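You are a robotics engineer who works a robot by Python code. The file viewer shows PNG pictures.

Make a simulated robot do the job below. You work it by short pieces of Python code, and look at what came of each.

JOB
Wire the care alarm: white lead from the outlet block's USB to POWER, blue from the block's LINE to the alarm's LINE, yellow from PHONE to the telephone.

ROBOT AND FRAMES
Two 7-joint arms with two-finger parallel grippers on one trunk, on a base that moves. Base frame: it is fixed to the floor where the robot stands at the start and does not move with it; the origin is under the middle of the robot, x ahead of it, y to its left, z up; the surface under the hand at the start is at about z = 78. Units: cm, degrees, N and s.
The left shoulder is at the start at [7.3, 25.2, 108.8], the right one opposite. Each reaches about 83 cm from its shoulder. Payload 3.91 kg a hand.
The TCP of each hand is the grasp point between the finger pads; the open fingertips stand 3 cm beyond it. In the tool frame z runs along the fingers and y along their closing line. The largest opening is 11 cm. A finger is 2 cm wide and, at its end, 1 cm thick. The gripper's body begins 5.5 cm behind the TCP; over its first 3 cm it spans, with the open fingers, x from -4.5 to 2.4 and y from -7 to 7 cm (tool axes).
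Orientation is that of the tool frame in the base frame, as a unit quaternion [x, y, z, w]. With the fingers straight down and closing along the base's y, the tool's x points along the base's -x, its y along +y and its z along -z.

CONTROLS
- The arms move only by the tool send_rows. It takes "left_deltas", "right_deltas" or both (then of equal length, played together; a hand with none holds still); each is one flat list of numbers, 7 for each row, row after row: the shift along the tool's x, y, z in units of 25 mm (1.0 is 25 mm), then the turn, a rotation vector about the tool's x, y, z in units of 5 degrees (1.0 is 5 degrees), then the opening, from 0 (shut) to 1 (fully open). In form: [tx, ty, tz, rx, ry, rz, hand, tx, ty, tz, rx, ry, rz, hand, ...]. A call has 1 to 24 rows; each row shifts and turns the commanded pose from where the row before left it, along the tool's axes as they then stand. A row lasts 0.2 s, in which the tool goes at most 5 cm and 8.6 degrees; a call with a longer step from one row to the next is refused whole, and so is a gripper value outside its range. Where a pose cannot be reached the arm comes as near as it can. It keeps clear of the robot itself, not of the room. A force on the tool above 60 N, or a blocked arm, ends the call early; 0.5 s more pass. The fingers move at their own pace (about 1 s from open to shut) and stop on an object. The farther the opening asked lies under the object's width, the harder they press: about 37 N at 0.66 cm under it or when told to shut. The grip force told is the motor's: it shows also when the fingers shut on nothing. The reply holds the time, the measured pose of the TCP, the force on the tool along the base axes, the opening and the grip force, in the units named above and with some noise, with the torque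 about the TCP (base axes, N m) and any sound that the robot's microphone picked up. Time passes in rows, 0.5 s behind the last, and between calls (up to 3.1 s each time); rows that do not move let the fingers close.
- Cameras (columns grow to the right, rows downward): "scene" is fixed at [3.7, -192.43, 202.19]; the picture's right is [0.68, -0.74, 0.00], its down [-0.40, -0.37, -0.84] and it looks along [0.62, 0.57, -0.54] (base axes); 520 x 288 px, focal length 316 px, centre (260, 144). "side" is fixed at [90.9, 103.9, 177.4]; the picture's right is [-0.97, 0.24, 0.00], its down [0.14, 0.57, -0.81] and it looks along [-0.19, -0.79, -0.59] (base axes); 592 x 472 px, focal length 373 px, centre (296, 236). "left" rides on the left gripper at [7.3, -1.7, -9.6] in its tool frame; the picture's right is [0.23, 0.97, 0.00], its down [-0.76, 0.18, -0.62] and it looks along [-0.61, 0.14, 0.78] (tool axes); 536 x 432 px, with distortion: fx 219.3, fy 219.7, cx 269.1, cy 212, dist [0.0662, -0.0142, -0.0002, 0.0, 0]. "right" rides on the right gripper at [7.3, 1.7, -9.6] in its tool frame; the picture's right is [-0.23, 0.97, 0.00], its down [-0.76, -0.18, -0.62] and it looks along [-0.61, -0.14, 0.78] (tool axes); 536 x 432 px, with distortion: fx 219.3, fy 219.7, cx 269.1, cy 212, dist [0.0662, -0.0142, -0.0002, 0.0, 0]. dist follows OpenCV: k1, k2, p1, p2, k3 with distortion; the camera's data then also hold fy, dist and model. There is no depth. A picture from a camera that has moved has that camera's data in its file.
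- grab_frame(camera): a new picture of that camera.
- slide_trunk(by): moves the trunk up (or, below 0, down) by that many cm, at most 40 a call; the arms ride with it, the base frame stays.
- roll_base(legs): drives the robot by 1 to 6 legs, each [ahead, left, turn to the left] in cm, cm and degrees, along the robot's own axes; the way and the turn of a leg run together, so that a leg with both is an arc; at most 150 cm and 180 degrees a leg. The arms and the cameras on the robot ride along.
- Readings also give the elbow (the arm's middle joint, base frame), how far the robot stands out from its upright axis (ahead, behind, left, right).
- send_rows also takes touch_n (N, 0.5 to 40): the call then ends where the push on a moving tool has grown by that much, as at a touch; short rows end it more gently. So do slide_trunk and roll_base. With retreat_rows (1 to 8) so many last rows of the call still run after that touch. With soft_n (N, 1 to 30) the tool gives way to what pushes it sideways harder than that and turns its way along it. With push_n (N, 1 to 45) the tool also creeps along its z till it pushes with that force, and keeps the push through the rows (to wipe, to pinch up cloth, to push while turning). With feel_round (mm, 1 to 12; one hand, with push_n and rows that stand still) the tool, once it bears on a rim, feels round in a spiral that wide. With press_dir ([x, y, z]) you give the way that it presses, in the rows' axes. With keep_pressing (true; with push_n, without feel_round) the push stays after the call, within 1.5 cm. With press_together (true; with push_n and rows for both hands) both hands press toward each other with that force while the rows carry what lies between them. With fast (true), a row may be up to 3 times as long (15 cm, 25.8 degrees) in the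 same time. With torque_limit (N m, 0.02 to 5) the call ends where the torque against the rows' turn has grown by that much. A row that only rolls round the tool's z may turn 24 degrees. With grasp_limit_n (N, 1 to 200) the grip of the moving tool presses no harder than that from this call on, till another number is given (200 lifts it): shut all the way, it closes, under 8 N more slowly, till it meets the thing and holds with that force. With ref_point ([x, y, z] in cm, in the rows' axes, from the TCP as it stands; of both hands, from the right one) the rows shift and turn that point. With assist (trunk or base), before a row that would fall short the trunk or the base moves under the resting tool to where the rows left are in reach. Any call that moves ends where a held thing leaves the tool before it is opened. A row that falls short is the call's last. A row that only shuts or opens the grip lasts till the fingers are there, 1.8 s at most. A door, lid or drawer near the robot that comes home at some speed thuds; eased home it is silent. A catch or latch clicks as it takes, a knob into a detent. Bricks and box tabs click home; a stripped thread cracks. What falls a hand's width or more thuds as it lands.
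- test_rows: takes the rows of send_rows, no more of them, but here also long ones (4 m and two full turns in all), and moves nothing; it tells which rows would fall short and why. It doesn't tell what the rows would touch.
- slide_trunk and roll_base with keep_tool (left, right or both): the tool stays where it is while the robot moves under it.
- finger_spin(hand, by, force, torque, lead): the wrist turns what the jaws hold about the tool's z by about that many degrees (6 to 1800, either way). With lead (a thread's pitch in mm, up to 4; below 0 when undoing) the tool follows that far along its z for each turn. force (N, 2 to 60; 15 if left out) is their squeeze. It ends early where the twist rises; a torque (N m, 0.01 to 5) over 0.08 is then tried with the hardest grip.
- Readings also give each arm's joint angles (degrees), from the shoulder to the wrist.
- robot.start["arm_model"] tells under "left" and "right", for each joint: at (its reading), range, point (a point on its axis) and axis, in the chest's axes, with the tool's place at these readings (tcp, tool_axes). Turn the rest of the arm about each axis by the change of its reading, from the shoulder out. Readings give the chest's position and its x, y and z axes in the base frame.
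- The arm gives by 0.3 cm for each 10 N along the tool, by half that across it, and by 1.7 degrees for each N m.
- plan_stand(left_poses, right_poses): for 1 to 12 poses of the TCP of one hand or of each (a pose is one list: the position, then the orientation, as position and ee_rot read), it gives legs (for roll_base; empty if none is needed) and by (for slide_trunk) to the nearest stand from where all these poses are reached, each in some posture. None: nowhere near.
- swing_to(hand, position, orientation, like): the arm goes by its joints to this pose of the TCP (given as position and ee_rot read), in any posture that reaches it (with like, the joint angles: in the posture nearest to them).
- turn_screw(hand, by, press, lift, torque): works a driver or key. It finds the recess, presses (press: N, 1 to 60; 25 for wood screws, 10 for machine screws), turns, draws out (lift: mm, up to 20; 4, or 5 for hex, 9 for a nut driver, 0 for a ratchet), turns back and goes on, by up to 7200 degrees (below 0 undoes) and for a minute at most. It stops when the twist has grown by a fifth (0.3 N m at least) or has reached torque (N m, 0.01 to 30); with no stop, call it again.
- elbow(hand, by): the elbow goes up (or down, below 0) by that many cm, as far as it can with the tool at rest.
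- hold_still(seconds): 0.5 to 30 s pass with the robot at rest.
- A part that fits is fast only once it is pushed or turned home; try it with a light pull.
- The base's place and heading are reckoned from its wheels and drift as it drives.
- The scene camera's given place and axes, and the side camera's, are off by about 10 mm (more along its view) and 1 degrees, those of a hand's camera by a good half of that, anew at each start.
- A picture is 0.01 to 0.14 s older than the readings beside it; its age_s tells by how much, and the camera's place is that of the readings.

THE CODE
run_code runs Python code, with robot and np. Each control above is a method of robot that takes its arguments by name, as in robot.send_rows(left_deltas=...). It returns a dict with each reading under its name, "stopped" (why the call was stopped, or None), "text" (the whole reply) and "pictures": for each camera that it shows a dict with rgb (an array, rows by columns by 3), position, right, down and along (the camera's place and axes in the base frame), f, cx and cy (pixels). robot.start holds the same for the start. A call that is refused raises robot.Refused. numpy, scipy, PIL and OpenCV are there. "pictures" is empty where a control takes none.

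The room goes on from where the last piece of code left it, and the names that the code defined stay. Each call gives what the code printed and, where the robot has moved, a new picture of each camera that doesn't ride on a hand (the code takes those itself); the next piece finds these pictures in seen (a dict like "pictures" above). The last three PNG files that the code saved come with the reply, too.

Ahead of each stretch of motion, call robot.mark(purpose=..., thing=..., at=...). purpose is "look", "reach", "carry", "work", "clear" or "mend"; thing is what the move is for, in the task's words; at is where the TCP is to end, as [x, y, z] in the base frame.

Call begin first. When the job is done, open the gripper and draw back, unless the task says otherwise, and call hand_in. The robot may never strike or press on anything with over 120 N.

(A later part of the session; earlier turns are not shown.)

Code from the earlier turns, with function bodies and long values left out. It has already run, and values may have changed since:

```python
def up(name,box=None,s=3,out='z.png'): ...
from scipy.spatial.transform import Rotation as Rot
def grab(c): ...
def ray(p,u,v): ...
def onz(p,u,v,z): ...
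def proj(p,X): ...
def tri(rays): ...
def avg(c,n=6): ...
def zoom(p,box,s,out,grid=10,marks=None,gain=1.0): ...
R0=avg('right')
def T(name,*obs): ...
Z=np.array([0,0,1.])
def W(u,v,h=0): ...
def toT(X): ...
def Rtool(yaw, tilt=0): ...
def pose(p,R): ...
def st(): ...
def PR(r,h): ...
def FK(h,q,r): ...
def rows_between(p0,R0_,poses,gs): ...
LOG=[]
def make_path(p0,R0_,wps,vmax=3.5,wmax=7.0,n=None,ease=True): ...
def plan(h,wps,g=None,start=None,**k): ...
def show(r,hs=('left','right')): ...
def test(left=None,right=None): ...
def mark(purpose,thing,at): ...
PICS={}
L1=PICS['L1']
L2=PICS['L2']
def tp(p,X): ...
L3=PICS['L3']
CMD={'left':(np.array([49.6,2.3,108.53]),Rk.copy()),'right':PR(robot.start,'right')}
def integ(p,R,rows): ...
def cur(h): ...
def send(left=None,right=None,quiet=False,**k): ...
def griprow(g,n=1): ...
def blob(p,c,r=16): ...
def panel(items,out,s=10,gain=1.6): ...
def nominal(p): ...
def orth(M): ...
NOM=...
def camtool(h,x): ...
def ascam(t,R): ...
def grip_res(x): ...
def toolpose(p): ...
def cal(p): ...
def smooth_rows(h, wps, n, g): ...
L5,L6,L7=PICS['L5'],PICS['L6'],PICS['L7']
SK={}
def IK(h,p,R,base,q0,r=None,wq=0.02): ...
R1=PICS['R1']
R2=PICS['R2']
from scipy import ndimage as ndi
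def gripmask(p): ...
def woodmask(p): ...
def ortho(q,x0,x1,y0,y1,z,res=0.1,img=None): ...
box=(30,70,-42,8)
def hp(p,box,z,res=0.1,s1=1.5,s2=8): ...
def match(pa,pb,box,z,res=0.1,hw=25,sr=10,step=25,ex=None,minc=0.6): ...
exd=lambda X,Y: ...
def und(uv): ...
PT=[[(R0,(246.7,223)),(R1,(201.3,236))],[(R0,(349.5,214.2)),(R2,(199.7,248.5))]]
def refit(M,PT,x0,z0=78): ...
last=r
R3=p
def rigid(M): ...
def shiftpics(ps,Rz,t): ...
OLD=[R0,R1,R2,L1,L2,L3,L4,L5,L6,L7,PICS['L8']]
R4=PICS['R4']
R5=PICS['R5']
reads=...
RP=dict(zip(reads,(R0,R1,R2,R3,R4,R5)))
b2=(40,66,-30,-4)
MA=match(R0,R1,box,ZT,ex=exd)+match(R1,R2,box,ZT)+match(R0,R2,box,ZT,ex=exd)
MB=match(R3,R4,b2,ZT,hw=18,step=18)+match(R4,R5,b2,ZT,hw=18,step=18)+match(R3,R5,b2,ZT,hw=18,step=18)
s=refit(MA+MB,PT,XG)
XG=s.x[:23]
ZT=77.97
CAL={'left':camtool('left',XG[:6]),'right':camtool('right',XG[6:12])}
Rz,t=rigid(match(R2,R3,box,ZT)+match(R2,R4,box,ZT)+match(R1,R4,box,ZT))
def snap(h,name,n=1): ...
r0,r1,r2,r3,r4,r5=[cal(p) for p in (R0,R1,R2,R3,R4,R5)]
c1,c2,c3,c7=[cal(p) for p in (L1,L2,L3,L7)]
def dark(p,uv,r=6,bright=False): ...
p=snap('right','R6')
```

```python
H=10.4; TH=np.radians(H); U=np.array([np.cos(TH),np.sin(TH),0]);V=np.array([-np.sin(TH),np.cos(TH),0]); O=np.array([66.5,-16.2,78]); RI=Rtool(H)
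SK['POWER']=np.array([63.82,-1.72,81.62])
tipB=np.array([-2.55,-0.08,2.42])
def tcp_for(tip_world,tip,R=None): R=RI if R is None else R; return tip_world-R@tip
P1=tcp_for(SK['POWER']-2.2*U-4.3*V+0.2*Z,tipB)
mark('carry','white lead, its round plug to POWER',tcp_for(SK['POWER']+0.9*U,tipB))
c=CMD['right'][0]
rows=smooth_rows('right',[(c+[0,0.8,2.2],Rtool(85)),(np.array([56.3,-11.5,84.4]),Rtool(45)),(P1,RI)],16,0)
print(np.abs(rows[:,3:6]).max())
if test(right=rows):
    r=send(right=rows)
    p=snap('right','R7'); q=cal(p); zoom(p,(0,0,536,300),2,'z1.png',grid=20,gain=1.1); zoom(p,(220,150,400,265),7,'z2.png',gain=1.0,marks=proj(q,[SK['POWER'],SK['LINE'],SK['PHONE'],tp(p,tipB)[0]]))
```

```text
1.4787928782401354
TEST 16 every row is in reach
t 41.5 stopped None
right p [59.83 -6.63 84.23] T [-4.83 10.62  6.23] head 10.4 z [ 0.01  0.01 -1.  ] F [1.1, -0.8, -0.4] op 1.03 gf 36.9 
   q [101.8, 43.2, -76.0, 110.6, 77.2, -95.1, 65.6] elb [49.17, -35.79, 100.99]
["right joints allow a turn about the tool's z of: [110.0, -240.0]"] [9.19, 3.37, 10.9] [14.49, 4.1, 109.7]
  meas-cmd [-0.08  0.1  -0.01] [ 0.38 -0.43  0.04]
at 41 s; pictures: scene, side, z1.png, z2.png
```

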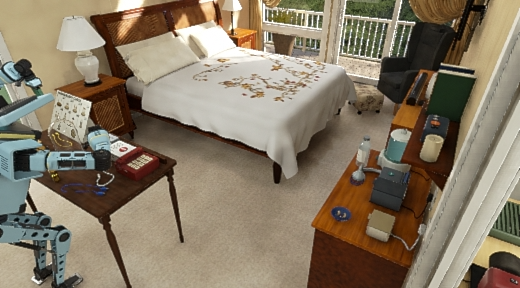

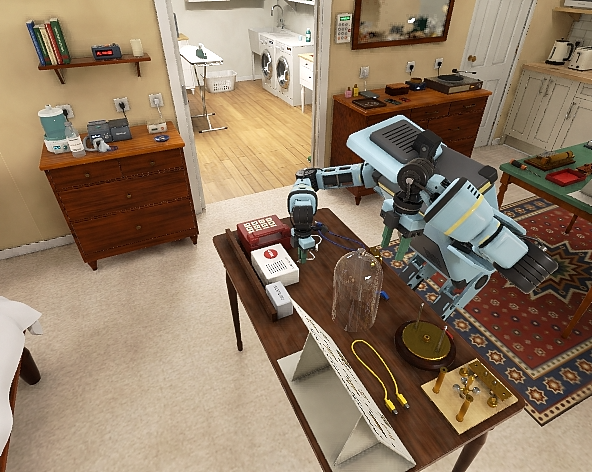

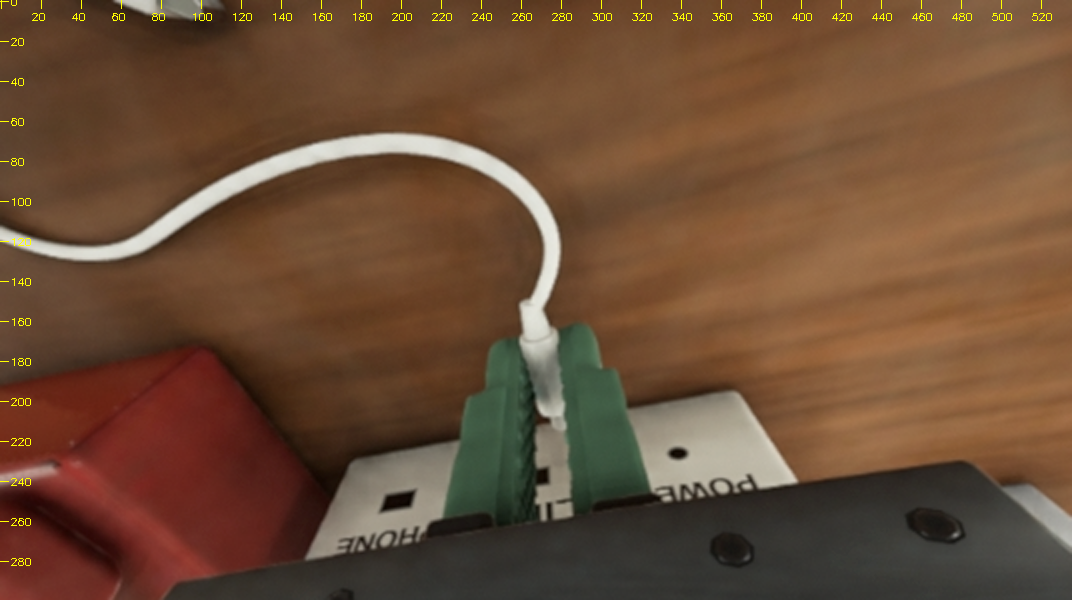

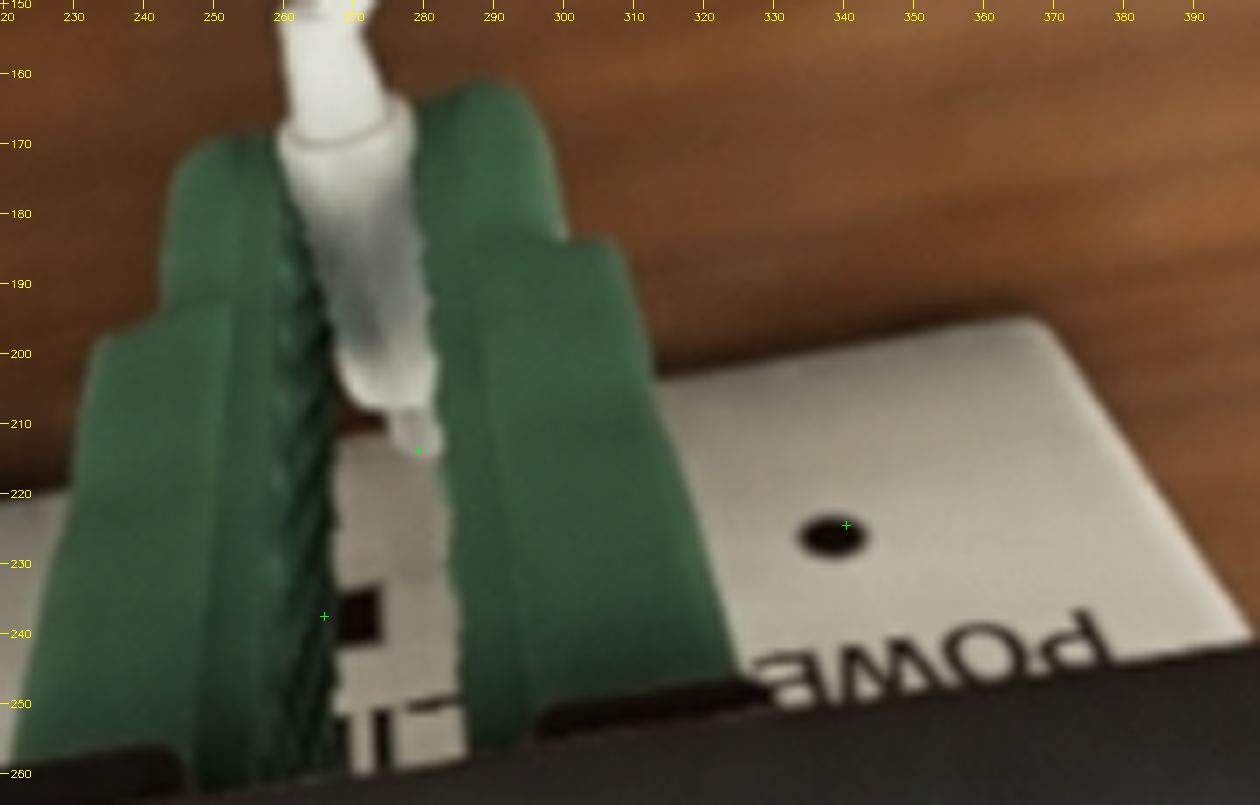

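```python
R7=PICS['R7']; r7=cal(R7)
def onu(q,uv,X0): 
    o,d=ray(q,*uv); return o+d*((X0-o)@U)/(d@U)
pw_=dark(R7,(338.4,226.2),8); ph_=dark(R7,(198,250),12); print(pw_,ph_)
for uv in [(316,203.2),(340,199),(362,195.2),(178,229.7),(222,220.8)]: print(toT(onz(r7,*uv,ZT)))
print(toT(T('PHONE',(r0,*dark(r0,(324,222.3),4)),(r4,*dark(r4,(148.5,251),11)),(r7,*ph_))))
print(toT(T('PHONE',(r4,*dark(r4,(148.5,251),11)),(r7,*ph_))))
print(toT(T('POWER',(r0,*dark(r0,(377,206),3)),(r7,*pw_))))
for z in (81.5,81.6,81.7): print(toT(onz(r7,*pw_,z)),toT(onz(r7,*ph_,z)))
print({k:toT(v) for k,v in SK.items()})
tc=ascam(*CAL['right'])
for uv in [(279.5,211.5),(280,214.8),(268.3,166),(276,204)]: print(onz(tc,*uv,2.45))
```

```text
(np.float64(338.4754292894039), np.float64(226.24750104704734)) (np.float64(198.57152408132504), np.float64(250.07880878513535))
[ 0.42 13.54 -0.03]
[ 0.46 15.65 -0.03]
[ 0.49 17.5  -0.03]
[ 0.48  0.14 -0.03]
[ 0.41  4.63 -0.03]
PHONE [ 65.91 -12.89  81.66] [0.05 0.05 0.01]
[0.02 3.37 3.66]
PHONE [ 65.94 -12.88  81.68] [0.03 0.03]
[0.04 3.37 3.68]
POWER [61.96 -2.73 83.74] [0.02 0.02]
[-2.03 14.07  5.74]
[ 0.23 14.61  3.5 ] [0.18 3.26 3.5 ]
[ 0.13 14.58  3.6 ] [0.08 3.33 3.6 ]
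[ 0.03 14.56  3.7 ] [-0.02  3.4   3.7 ]
{'PHONE': array([-0.01,  3.36,  3.69]), 'LINE': array([-0.02,  8.99,  3.62]), 'POWER': array([-0.02, 14.73,  3.62]), 'bLINE': array([ 8.95, 23.63,  3.65]), 'bUSB': array([ 9.1 , 29.39,  2.95]), 'TEL': array([ -6.51, -12.8 ,   3.26])}
[-2.37 -0.03  2.45]
[-2.67 -0.05  2.45]
[ 1.22 -0.01  2.45]
[-1.67 -0.14  2.45]
at 41 s; pictures: none, as the robot has not moved
```

```python
SK['POWER']=W(0.05,14.57,3.66); SK['PHONE']=W(0.05,3.36,3.66); SK['LINE']=W(0.05,8.97,3.66)
tipB=np.array([-2.58,-0.05,2.45])
P2_=tcp_for(SK['POWER']-0.5*U,tipB)
rows=smooth_rows('right',[(P2_-0.7*U-0.8*V,RI),(P2_,RI)],6,0)
r=send(right=rows)
def chk(name,tip,S,box=(245,175,315,245),s=14):
    p=snap('right',name); q=cal(p); tw=tp(p,tip)[0]; print('tip-socket (u,v,h)',toT(tw)-toT(S),'rot err',np.degrees(Rot.from_matrix(p['tool'][1]@RI.T).as_rotvec()),'read-pic',p['read']-toolpose(p)[0])
    zoom(p,box,s,'z1.png',gain=1.0,marks=proj(q,[S,tw]),grid=5); return p
p=chk('R8',tipB,SK['POWER'])
```

```text
t 42.9 stopped None
right p [60.76 -2.26 84.11] T [-3.13 14.75  6.11] head 10.4 z [ 0.01  0.01 -1.  ] F [0.6, 0.5, 0.1] op 1.03 gf 36.3 
   q [103.4, 35.5, -77.4, 104.6, 76.7, -95.4, 67.3] elb [51.44, -31.68, 100.8]
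["right joints allow a turn about the tool's z of: [110.0, -240.0]"] [9.19, 3.36, 10.9] [14.5, 4.09, 109.65]
  meas-cmd [-0.12  0.11  0.  ] [ 0.38 -0.43  0.04]
tip-socket (u,v,h) [-0.57  0.16  0.  ] rot err [ 0.41 -0.34  0.18] read-pic [-0.01 -0.03  0.03]
at 43 s; pictures: scene, side, z1.png
```

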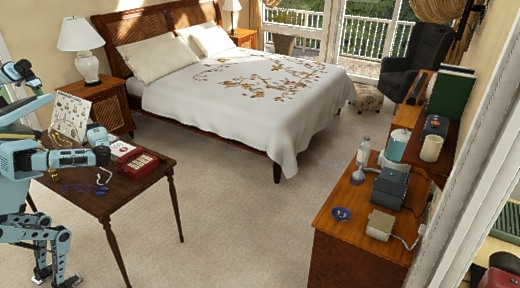

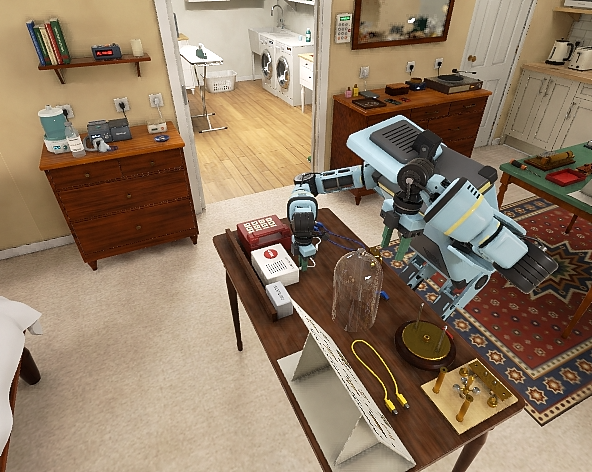

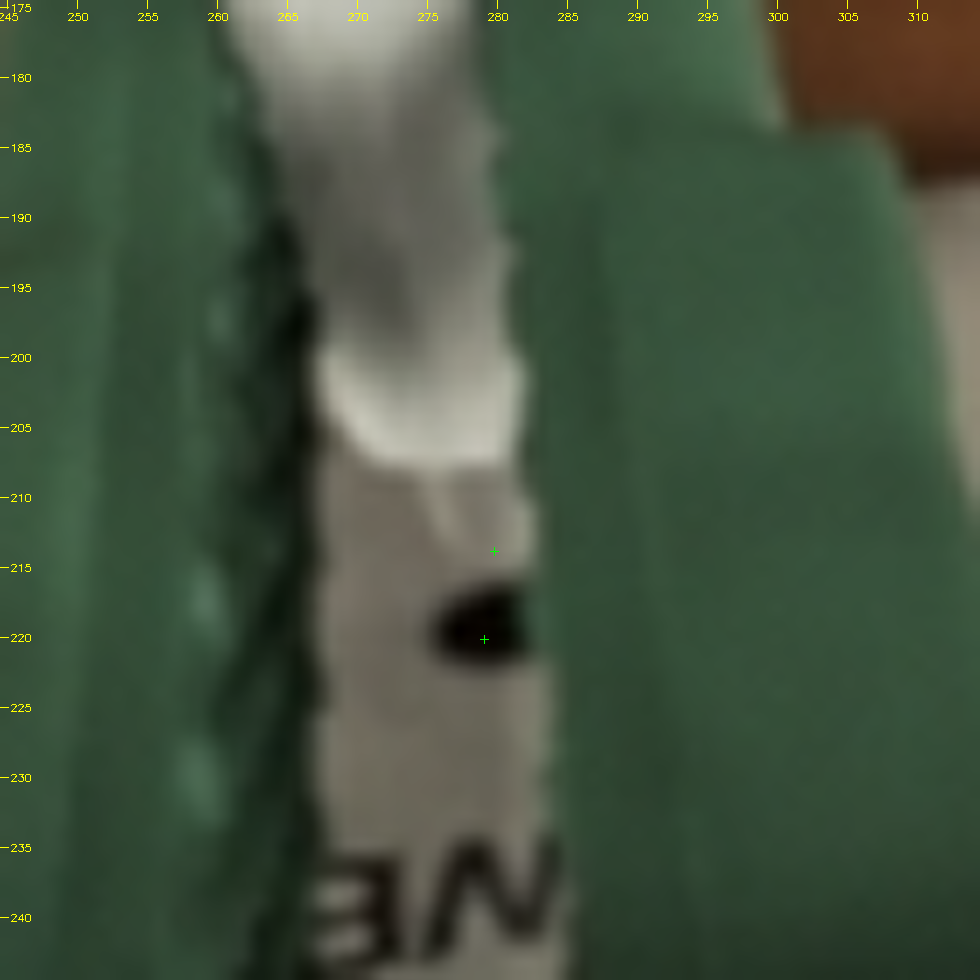

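```python
mark('work','white lead, its round plug into POWER',tcp_for(SK['POWER']+0.9*U,tipB))
c=CMD['right'][0]
def line(h,pts,g,step):
    p0,R0_=cur(h); ps=[]; a=p0
    for b in pts:
        n=max(1,int(np.ceil(np.linalg.norm(b-a)/step-1e-6))); ps+=[(a+(b-a)*k/n,R0_) for k in range(1,n+1)]; a=b
    return rows_between(p0,R0_,ps,[g]*len(ps))
a=c+0.25*U-0.07*V-0.03*Z
rows=line('right',[a,a+1.75*U],0,0.27)
r=send(right=rows,touch_n=20); print(r['right_ft_torque'])
p=chk('R9',tipB,SK['POWER'])
```

```text
t 44.9 stopped None
right p [62.4  -2.05 83.97] T [-1.48 14.66  5.97] head 10.8 z [-0.  0. -1.] F [-8.7, -0.9, 0.0] op 1.03 gf 37.1 
   q [103.7, 34.1, -77.2, 100.1, 77.0, -95.2, 64.0] elb [51.49, -30.89, 100.83]
["right joints allow a turn about the tool's z of: [110.0, -230.0]", 'heard: snap'] [9.19, 3.36, 10.9] [14.3, 4.2, 109.62]
  meas-cmd [-0.46  0.02 -0.11] [0.21 0.25 0.38]
[-0.07, 0.24, 0.02]
tip-socket (u,v,h) [ 1.07  0.04 -0.15] rot err [0.43 0.22 0.24] read-pic [-0.05  0.04  0.  ]
at 45 s; pictures: scene, side, z1.png
```

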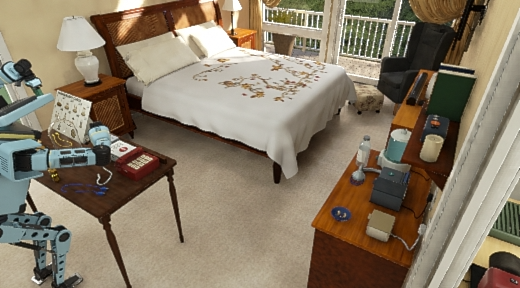

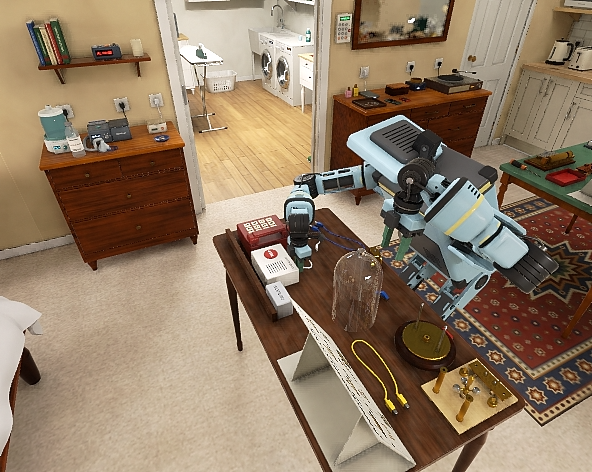

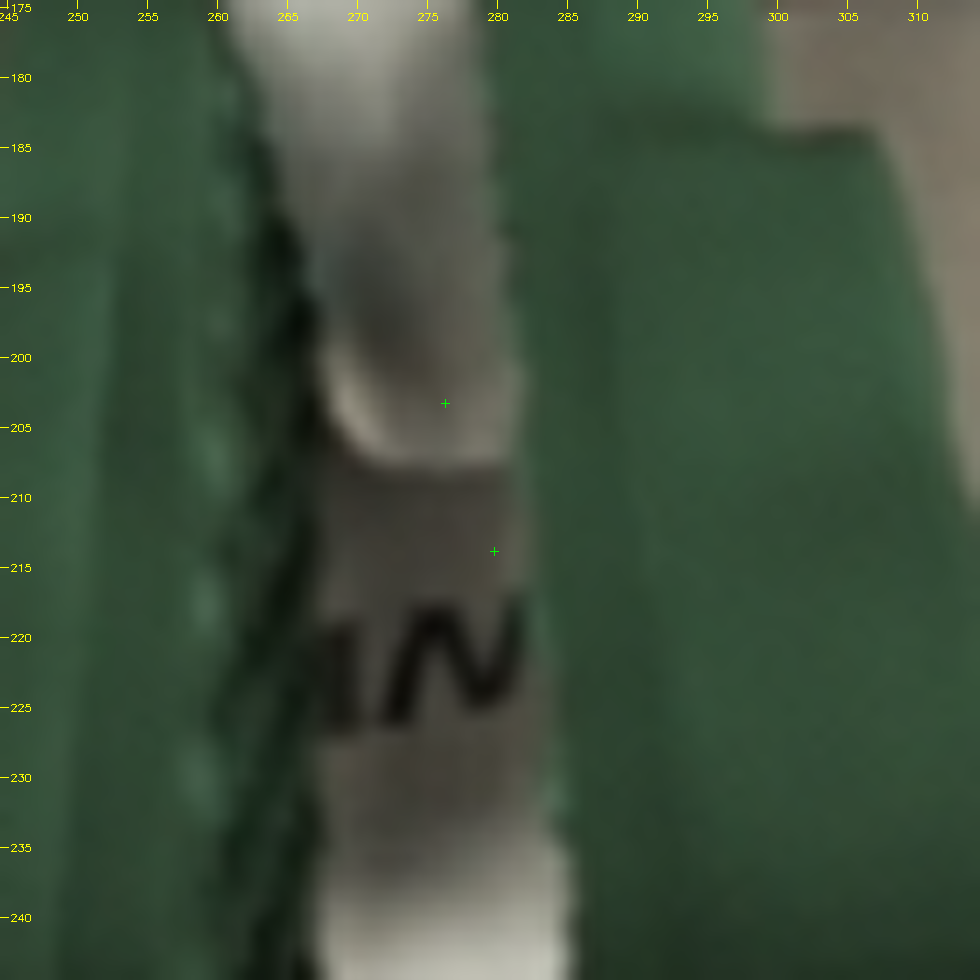

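```python
c=CMD['right'][0]
rows=np.vstack([line('right',[c-0.47*U],0,0.24),griprow(0,3)])
r=send(right=rows); print('pull',np.array(r['right_contact_force'])@U)
p=chk('R10',tipB,SK['POWER'])
Sd=seen['side']; zoom(Sd,(280,205,350,285),12,'z2.png',gain=1.2); zoom(p,(0,0,536,300),2,'z3.png',grid=20,gain=1.1)
```

```text
t 45.9 stopped None
right p [62.37 -2.05 83.94] T [-1.51 14.66  5.94] head 10.6 z [ 0.01  0.01 -1.  ] F [2.0, 1.2, -0.6] op 1.03 gf 36.8 
   q [103.6, 34.5, -77.1, 101.0, 76.4, -95.0, 64.7] elb [51.59, -30.86, 100.48]
["right joints allow a turn about the tool's z of: [110.0, -230.0]"] [9.2, 3.37, 11.0] [14.5, 4.14, 109.64]
  meas-cmd [-0.03  0.11 -0.14] [ 0.51 -0.53  0.15]
pull 2.183765915927444
tip-socket (u,v,h) [ 1.03  0.08 -0.13] rot err [ 0.6  -0.44  0.22] read-pic [ 0.04 -0.   -0.03]
at 46 s; pictures: scene, side, z1.png, z2.png, z3.png
```

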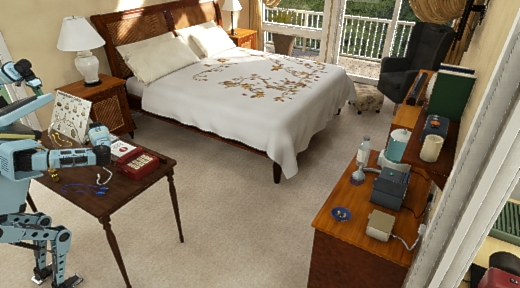

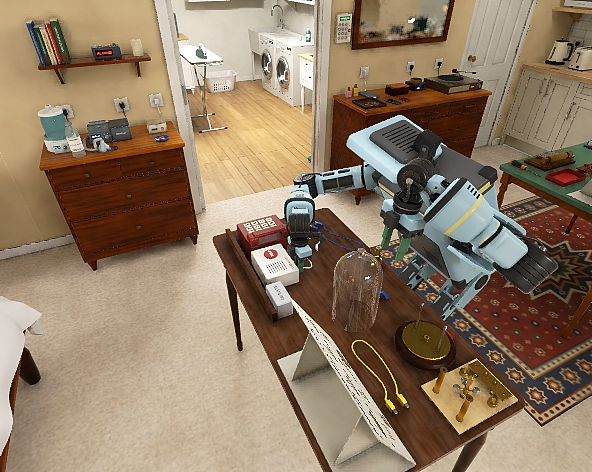

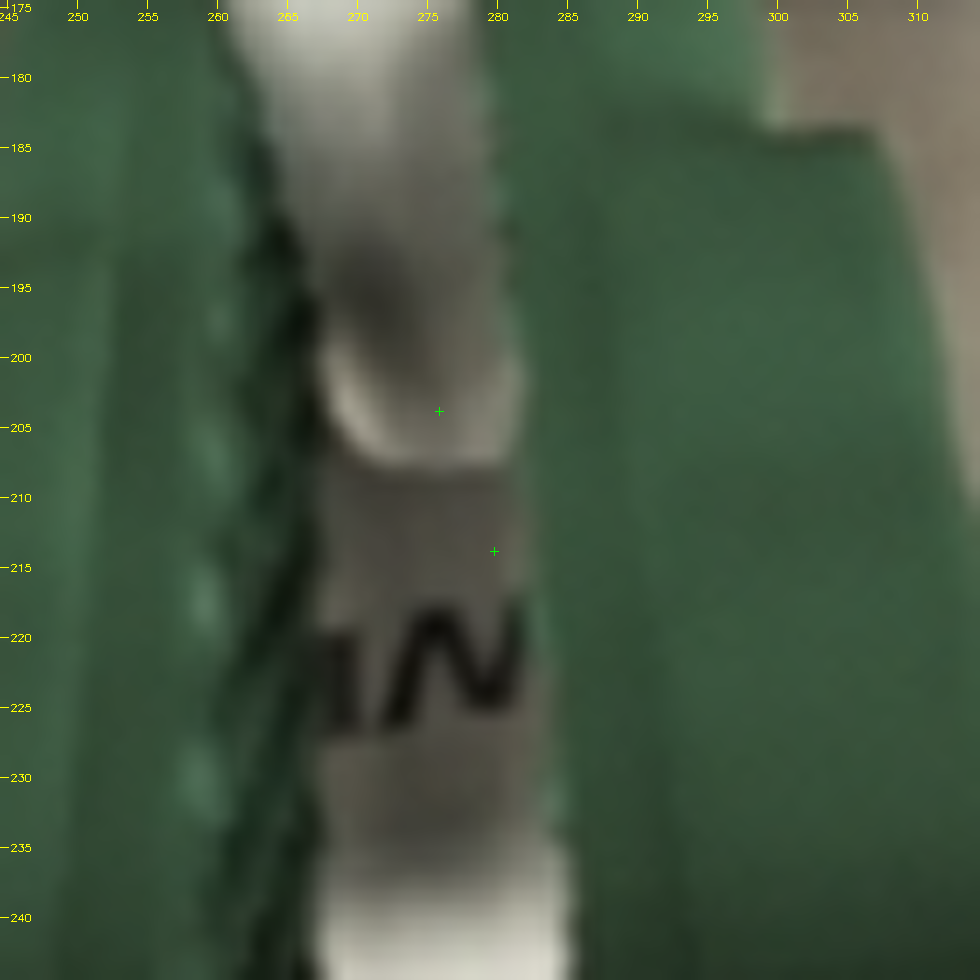

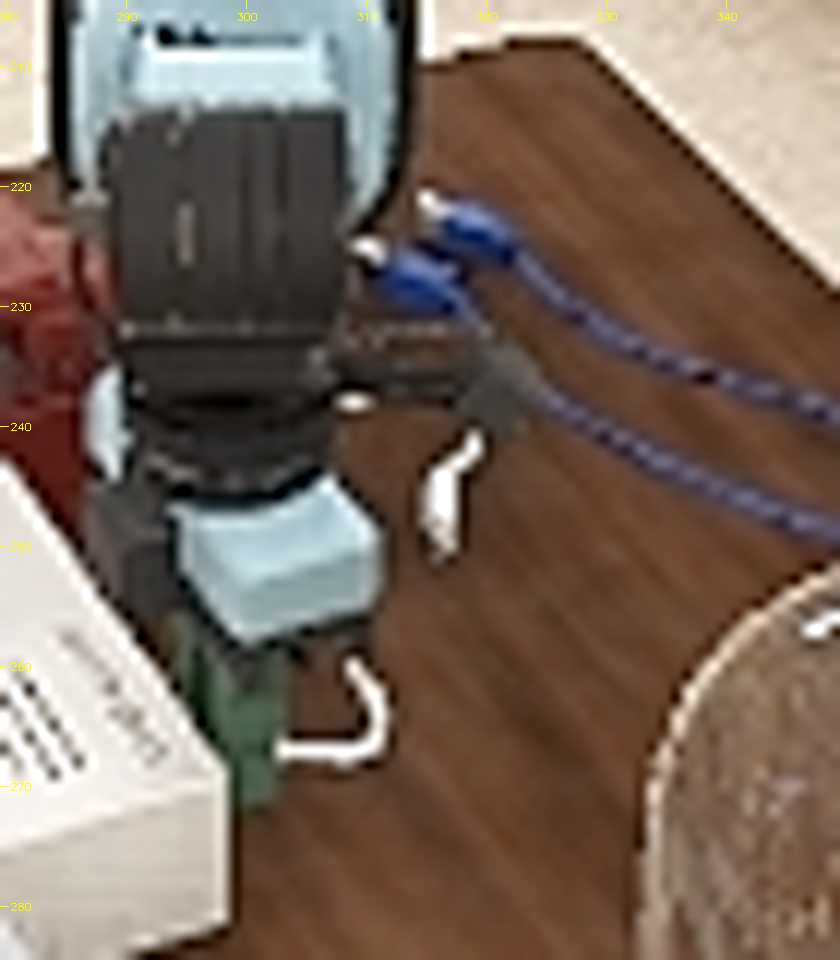

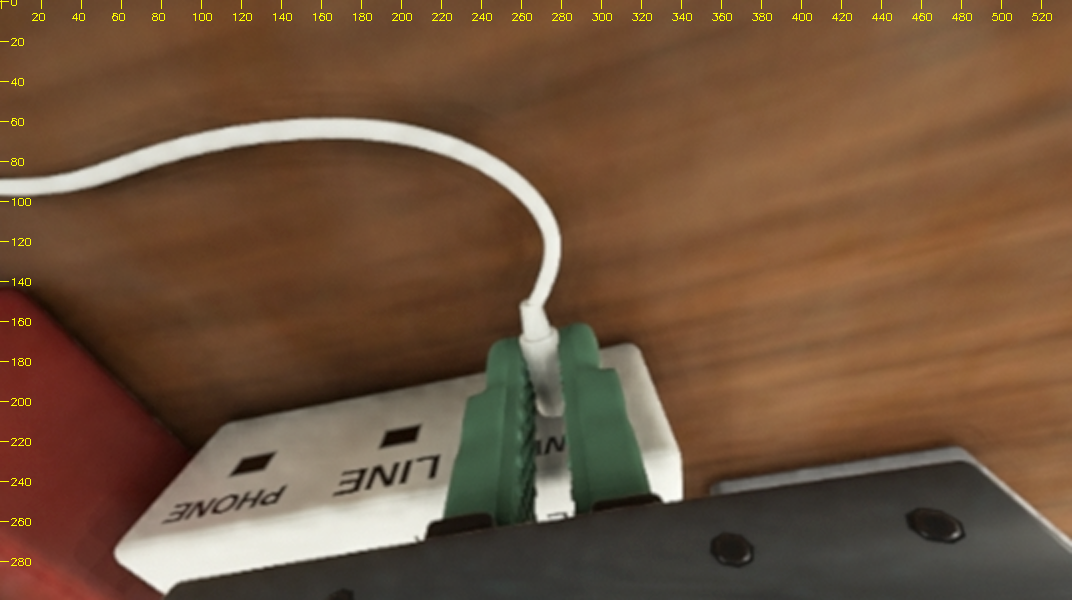

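```python
c=CMD['right'][0]
mark('clear','white lead, its round plug',c+[0,0,4])
r=send(right=np.vstack([line('right',[c+0.08*U],0,0.3),griprow(0.3)]),quiet=True)
PA=np.array([51.3,-17.0,85.5]); RA=Rtool(82)
mark('reach','white lead, its USB plug',[51.2,-16.8,81])
c=CMD['right'][0]
rows=smooth_rows('right',[(c-0.4*U+[0,0,3.5],RI),(np.array([56.5,-9,88.5]),Rtool(45)),(PA,RA)],17,0.33)
print(np.abs(rows[:,3:6]).max())
if test(right=rows):
    r=send(right=rows)
    p=snap('right','R11'); q=cal(p); zoom(p,(0,0,536,300),2,'z1.png',grid=20,gain=1.1); zoom(p,(215,85,335,205),10,'z2.png')
```

```text
meas-cmd [-0.1   0.08 -0.14] [0.23 0.02 0.15]
1.3862621644616204
TEST 17 every row is in reach
t 50.4 stopped None
right p [ 51.21 -17.03  85.37] T [-15.19   1.94   7.37] head 82.1 z [ 0.  0. -1.] F [0.6, 0.5, -0.2] op 3.64 gf 0.1 
   q [101.4, 66.8, -76.8, 133.8, 81.2, -91.6, -5.4] elb [41.62, -46.2, 104.04]
["right joints allow a turn about the tool's z of: [180.0, -160.0]"] [9.19, 3.37, 11.0] [14.37, 4.04, 109.49]
  meas-cmd [-0.09 -0.03 -0.13] [ 0.15 -0.17  0.13]
at 50 s; pictures: scene, side, z1.png, z2.png
```

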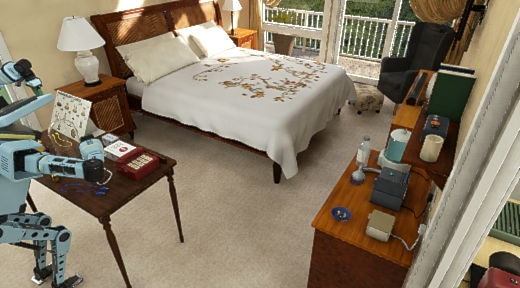

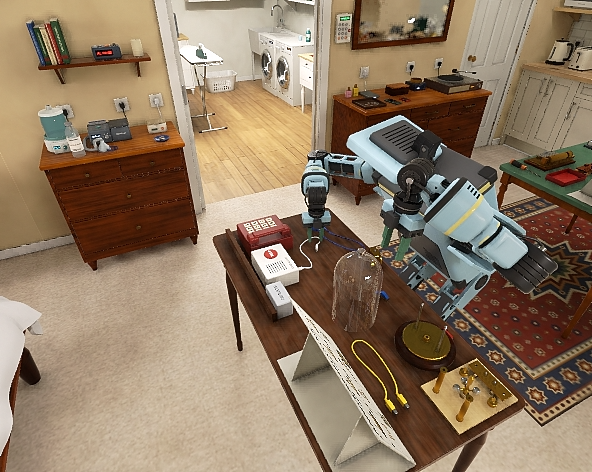

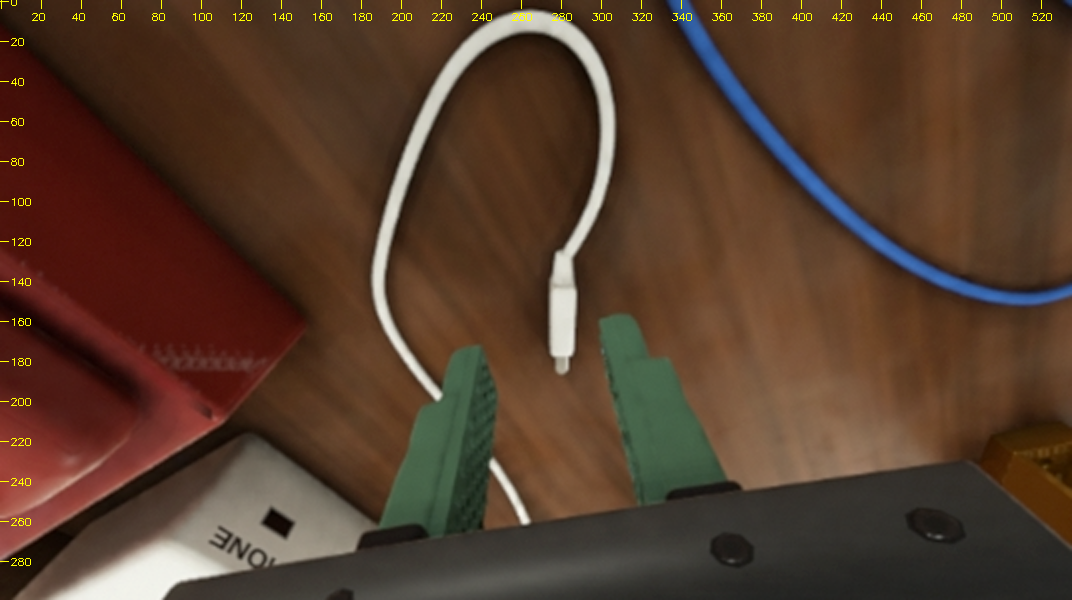

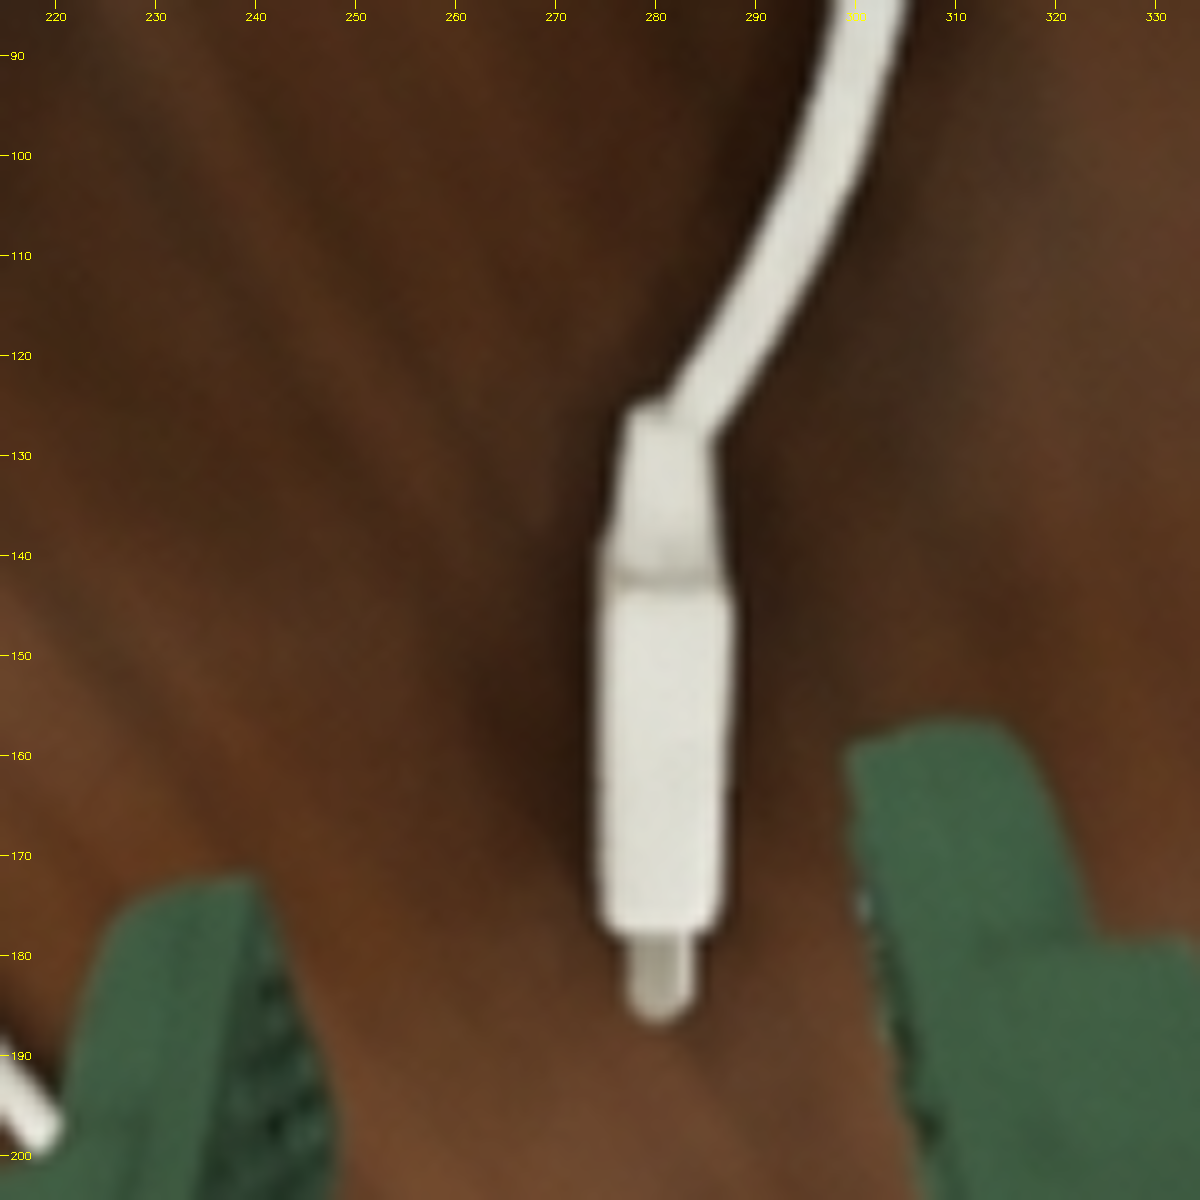

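```python
R11=PICS['R11']; q=cal(R11)
# size of the plug from the earlier views
r5=cal(R5); r1=cal(R1); r4=cal(R4)
a=T('top front L',(r1,316,138.3),(r5,349.5,198.5),(r4,336.3,170)); b=T('top front R',(r1,315.5,146.3),(r5,335.5,201.7),(r4,323.7,172.7))
c_=T('top rear L',(r1,290.5,139),(r5,349.5,160),(r4,335.7,133.5)); d_=T('top rear R',(r1,291,147.7),(r5,333.5,161),(r4,321.5,135))
T('tip',(r1,324.5,141.3),(r5,341.8,211),(r4,330,182.3))
for z in (79.6,79.8):
    f_=onz(q,280.5,177.5,z); r_=onz(q,281.2,143.5,z); d=f_-r_; print(f_,r_,np.linalg.norm(d),np.degrees(np.arctan2(d[1],d[0])), np.linalg.norm(onz(q,274.2,160,z)-onz(q,287.3,160,z)))
```

```text
top front L [ 50.5  -15.3   79.38] [0.01 0.04 0.04]
top front R [ 51.37 -15.27  79.37] [0.01 0.02 0.02]
top rear L [ 50.46 -17.97  79.38] [0.02 0.04 0.05]
top rear R [ 51.35 -18.    79.3 ] [0.12 0.09 0.04]
tip [ 50.96 -14.29  79.24] [0.04 0.02 0.05]
[ 51.14 -15.34  79.6 ] [ 50.21 -17.95  79.6 ] 2.763247436681942 70.27173990491467 0.9922516717538408
[ 51.12 -15.46  79.8 ] [ 50.2  -18.02  79.8 ] 2.727536441011104 70.27173990491468 0.979428247154225
at 50 s; pictures: none, as the robot has not moved
```

```python
f_=onz(q,280.5,177.5,79.45); r_=onz(q,281.2,143.5,79.45); Pc=(f_+r_)/2; RA=Rtool(70.3); yA=RA[:,1]; aA=-RA[:,0]
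base=np.r_[Pc[:2],ZT+3.0]-0.2*aA
mark('work','white lead, tipping its USB plug flat',base-2.6*yA+1.5*Z)
CMD['right']=R11['tool']
st_=base-0.75*yA+1.08*Z
rows=smooth_rows('right',[(st_+1.2*Z,RA),(st_,RA)],6,0.28)
p0,R0_=integ(*CMD['right'],rows)
pts=[st_-0.35*yA,st_-0.6*yA+0.18*Z,st_-0.9*yA+0.32*Z,st_-1.2*yA+0.4*Z,st_-1.55*yA+0.42*Z,st_-1.9*yA+0.42*Z]
rows=np.vstack([rows,rows_between(p0,R0_,[(x,RA) for x in pts],[0.28]*6)])
r=send(right=rows,touch_n=6)
p=snap('right','R12'); q=cal(p); zoom(p,(0,0,536,300),2,'z1.png',grid=20,gain=1.1); zoom(p,(225,115,345,235),10,'z2.png')
```

```text
t 53.6 stopped None
right p [ 53.09 -17.55  82.53] T [-13.43   1.09   4.53] head 70.2 z [ 0. -0. -1.] F [0.0, -0.3, 0.1] op 3.1 gf 0.1 
   q [97.5, 66.0, -77.6, 129.0, 77.0, -88.8, 2.8] elb [41.14, -46.36, 102.96]
["right joints allow a turn about the tool's z of: [170.0, -170.0]"] [9.19, 3.37, 10.9] [14.37, 4.04, 109.49]
  meas-cmd [-0.03  0.11  0.06] [-0.12 -0.23 -0.09]
at 54 s; pictures: scene, side, z1.png, z2.png
```

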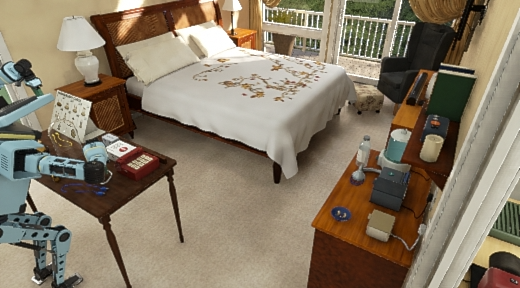

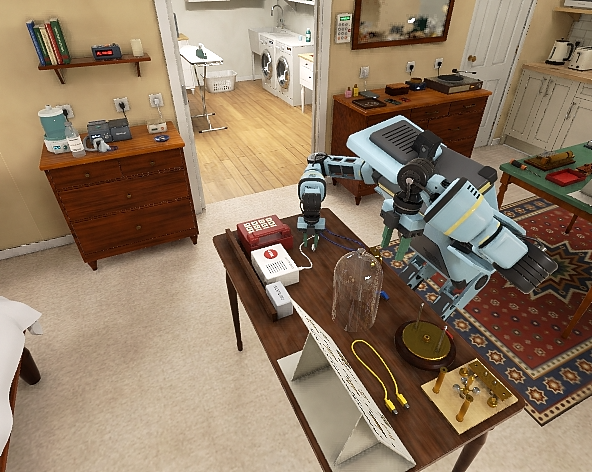

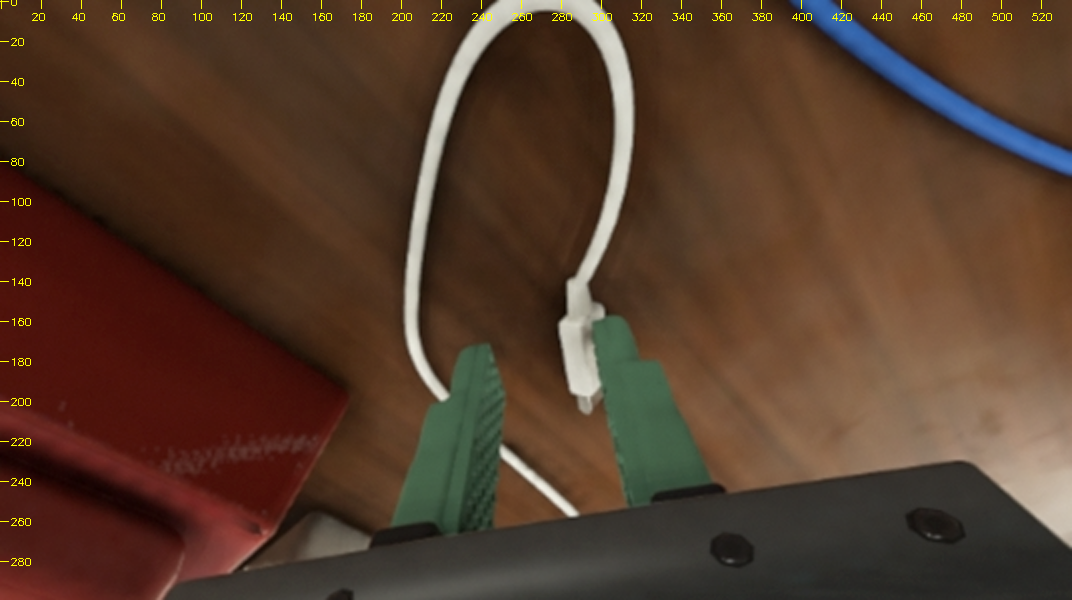

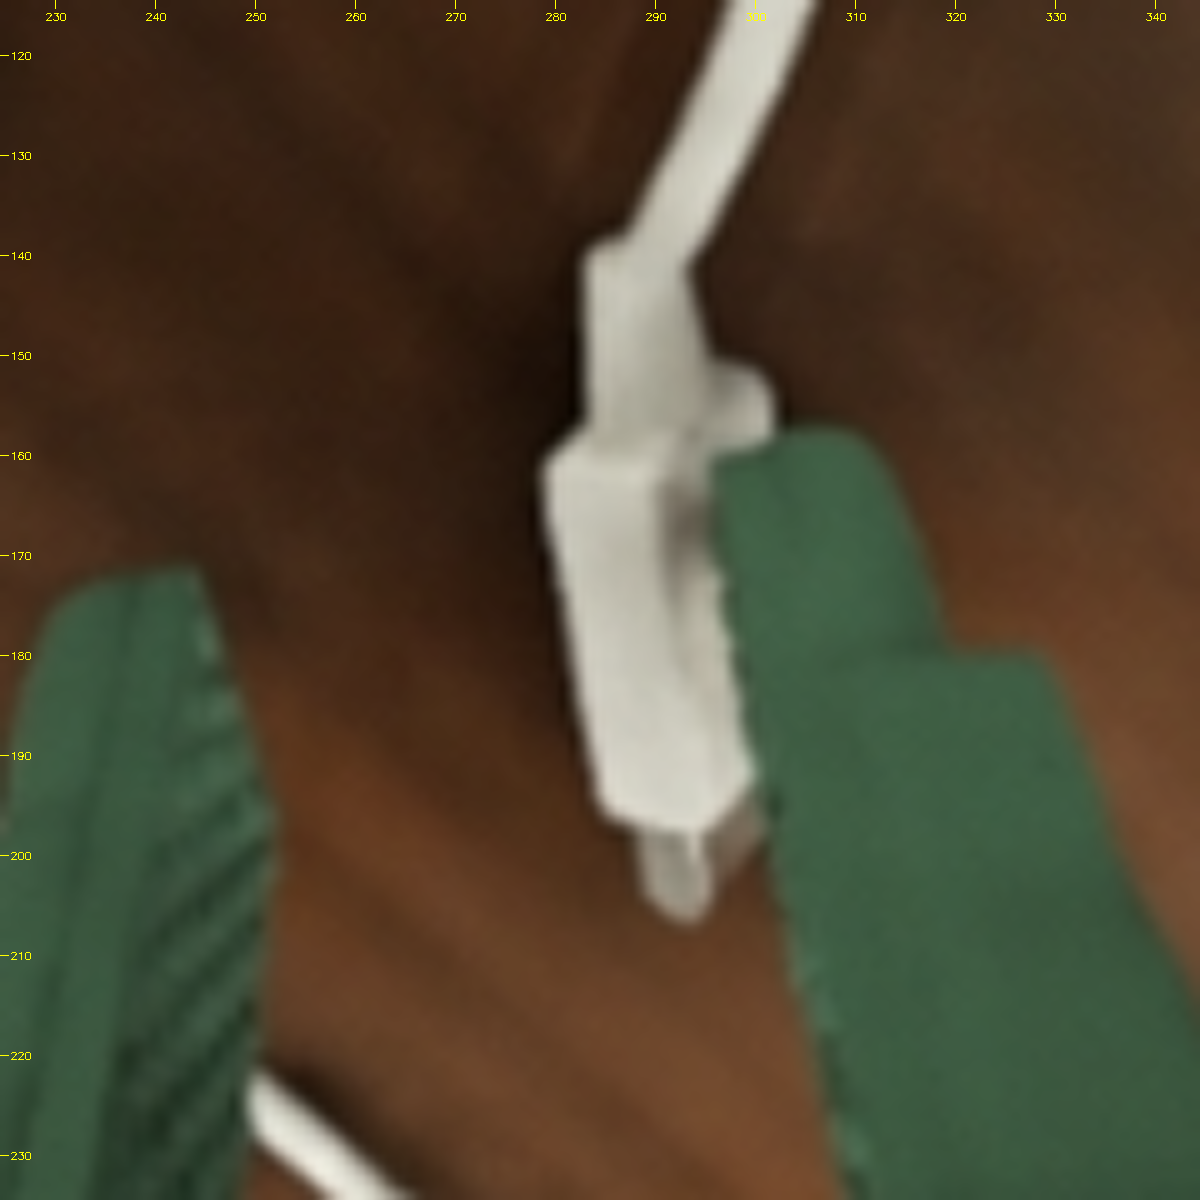

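```python
c=CMD['right'][0]
pts=[c-0.3*yA-0.06*Z,c-0.6*yA-0.12*Z,c-0.9*yA-0.24*Z,c-1.15*yA-0.4*Z,c-1.3*yA-0.52*Z]
r=send(right=rows_between(*CMD['right'],[(x,RA) for x in pts],[0.28]*5),touch_n=6)
p=snap('right','R13'); q=cal(p); zoom(p,(0,0,536,300),2,'z1.png',grid=20,gain=1.1); zoom(p,(225,115,345,235),10,'z2.png')
```

```text
t 55.0 stopped None
right p [ 54.25 -18.11  81.96] T [-12.39   0.33   3.96] head 70.2 z [ 0. -0. -1.] F [0.3, -0.6, 1.1] op 3.1 gf 0.1 
   q [97.8, 65.9, -79.0, 126.2, 76.6, -87.4, 0.4] elb [41.49, -46.14, 102.97]
["right joints allow a turn about the tool's z of: [170.0, -170.0]"] [9.19, 3.37, 10.9] [14.37, 4.11, 109.78]
  meas-cmd [-0.1  -0.02  0.01] [-0.12 -0.23 -0.09]
at 55 s; pictures: scene, side, z1.png, z2.png
```

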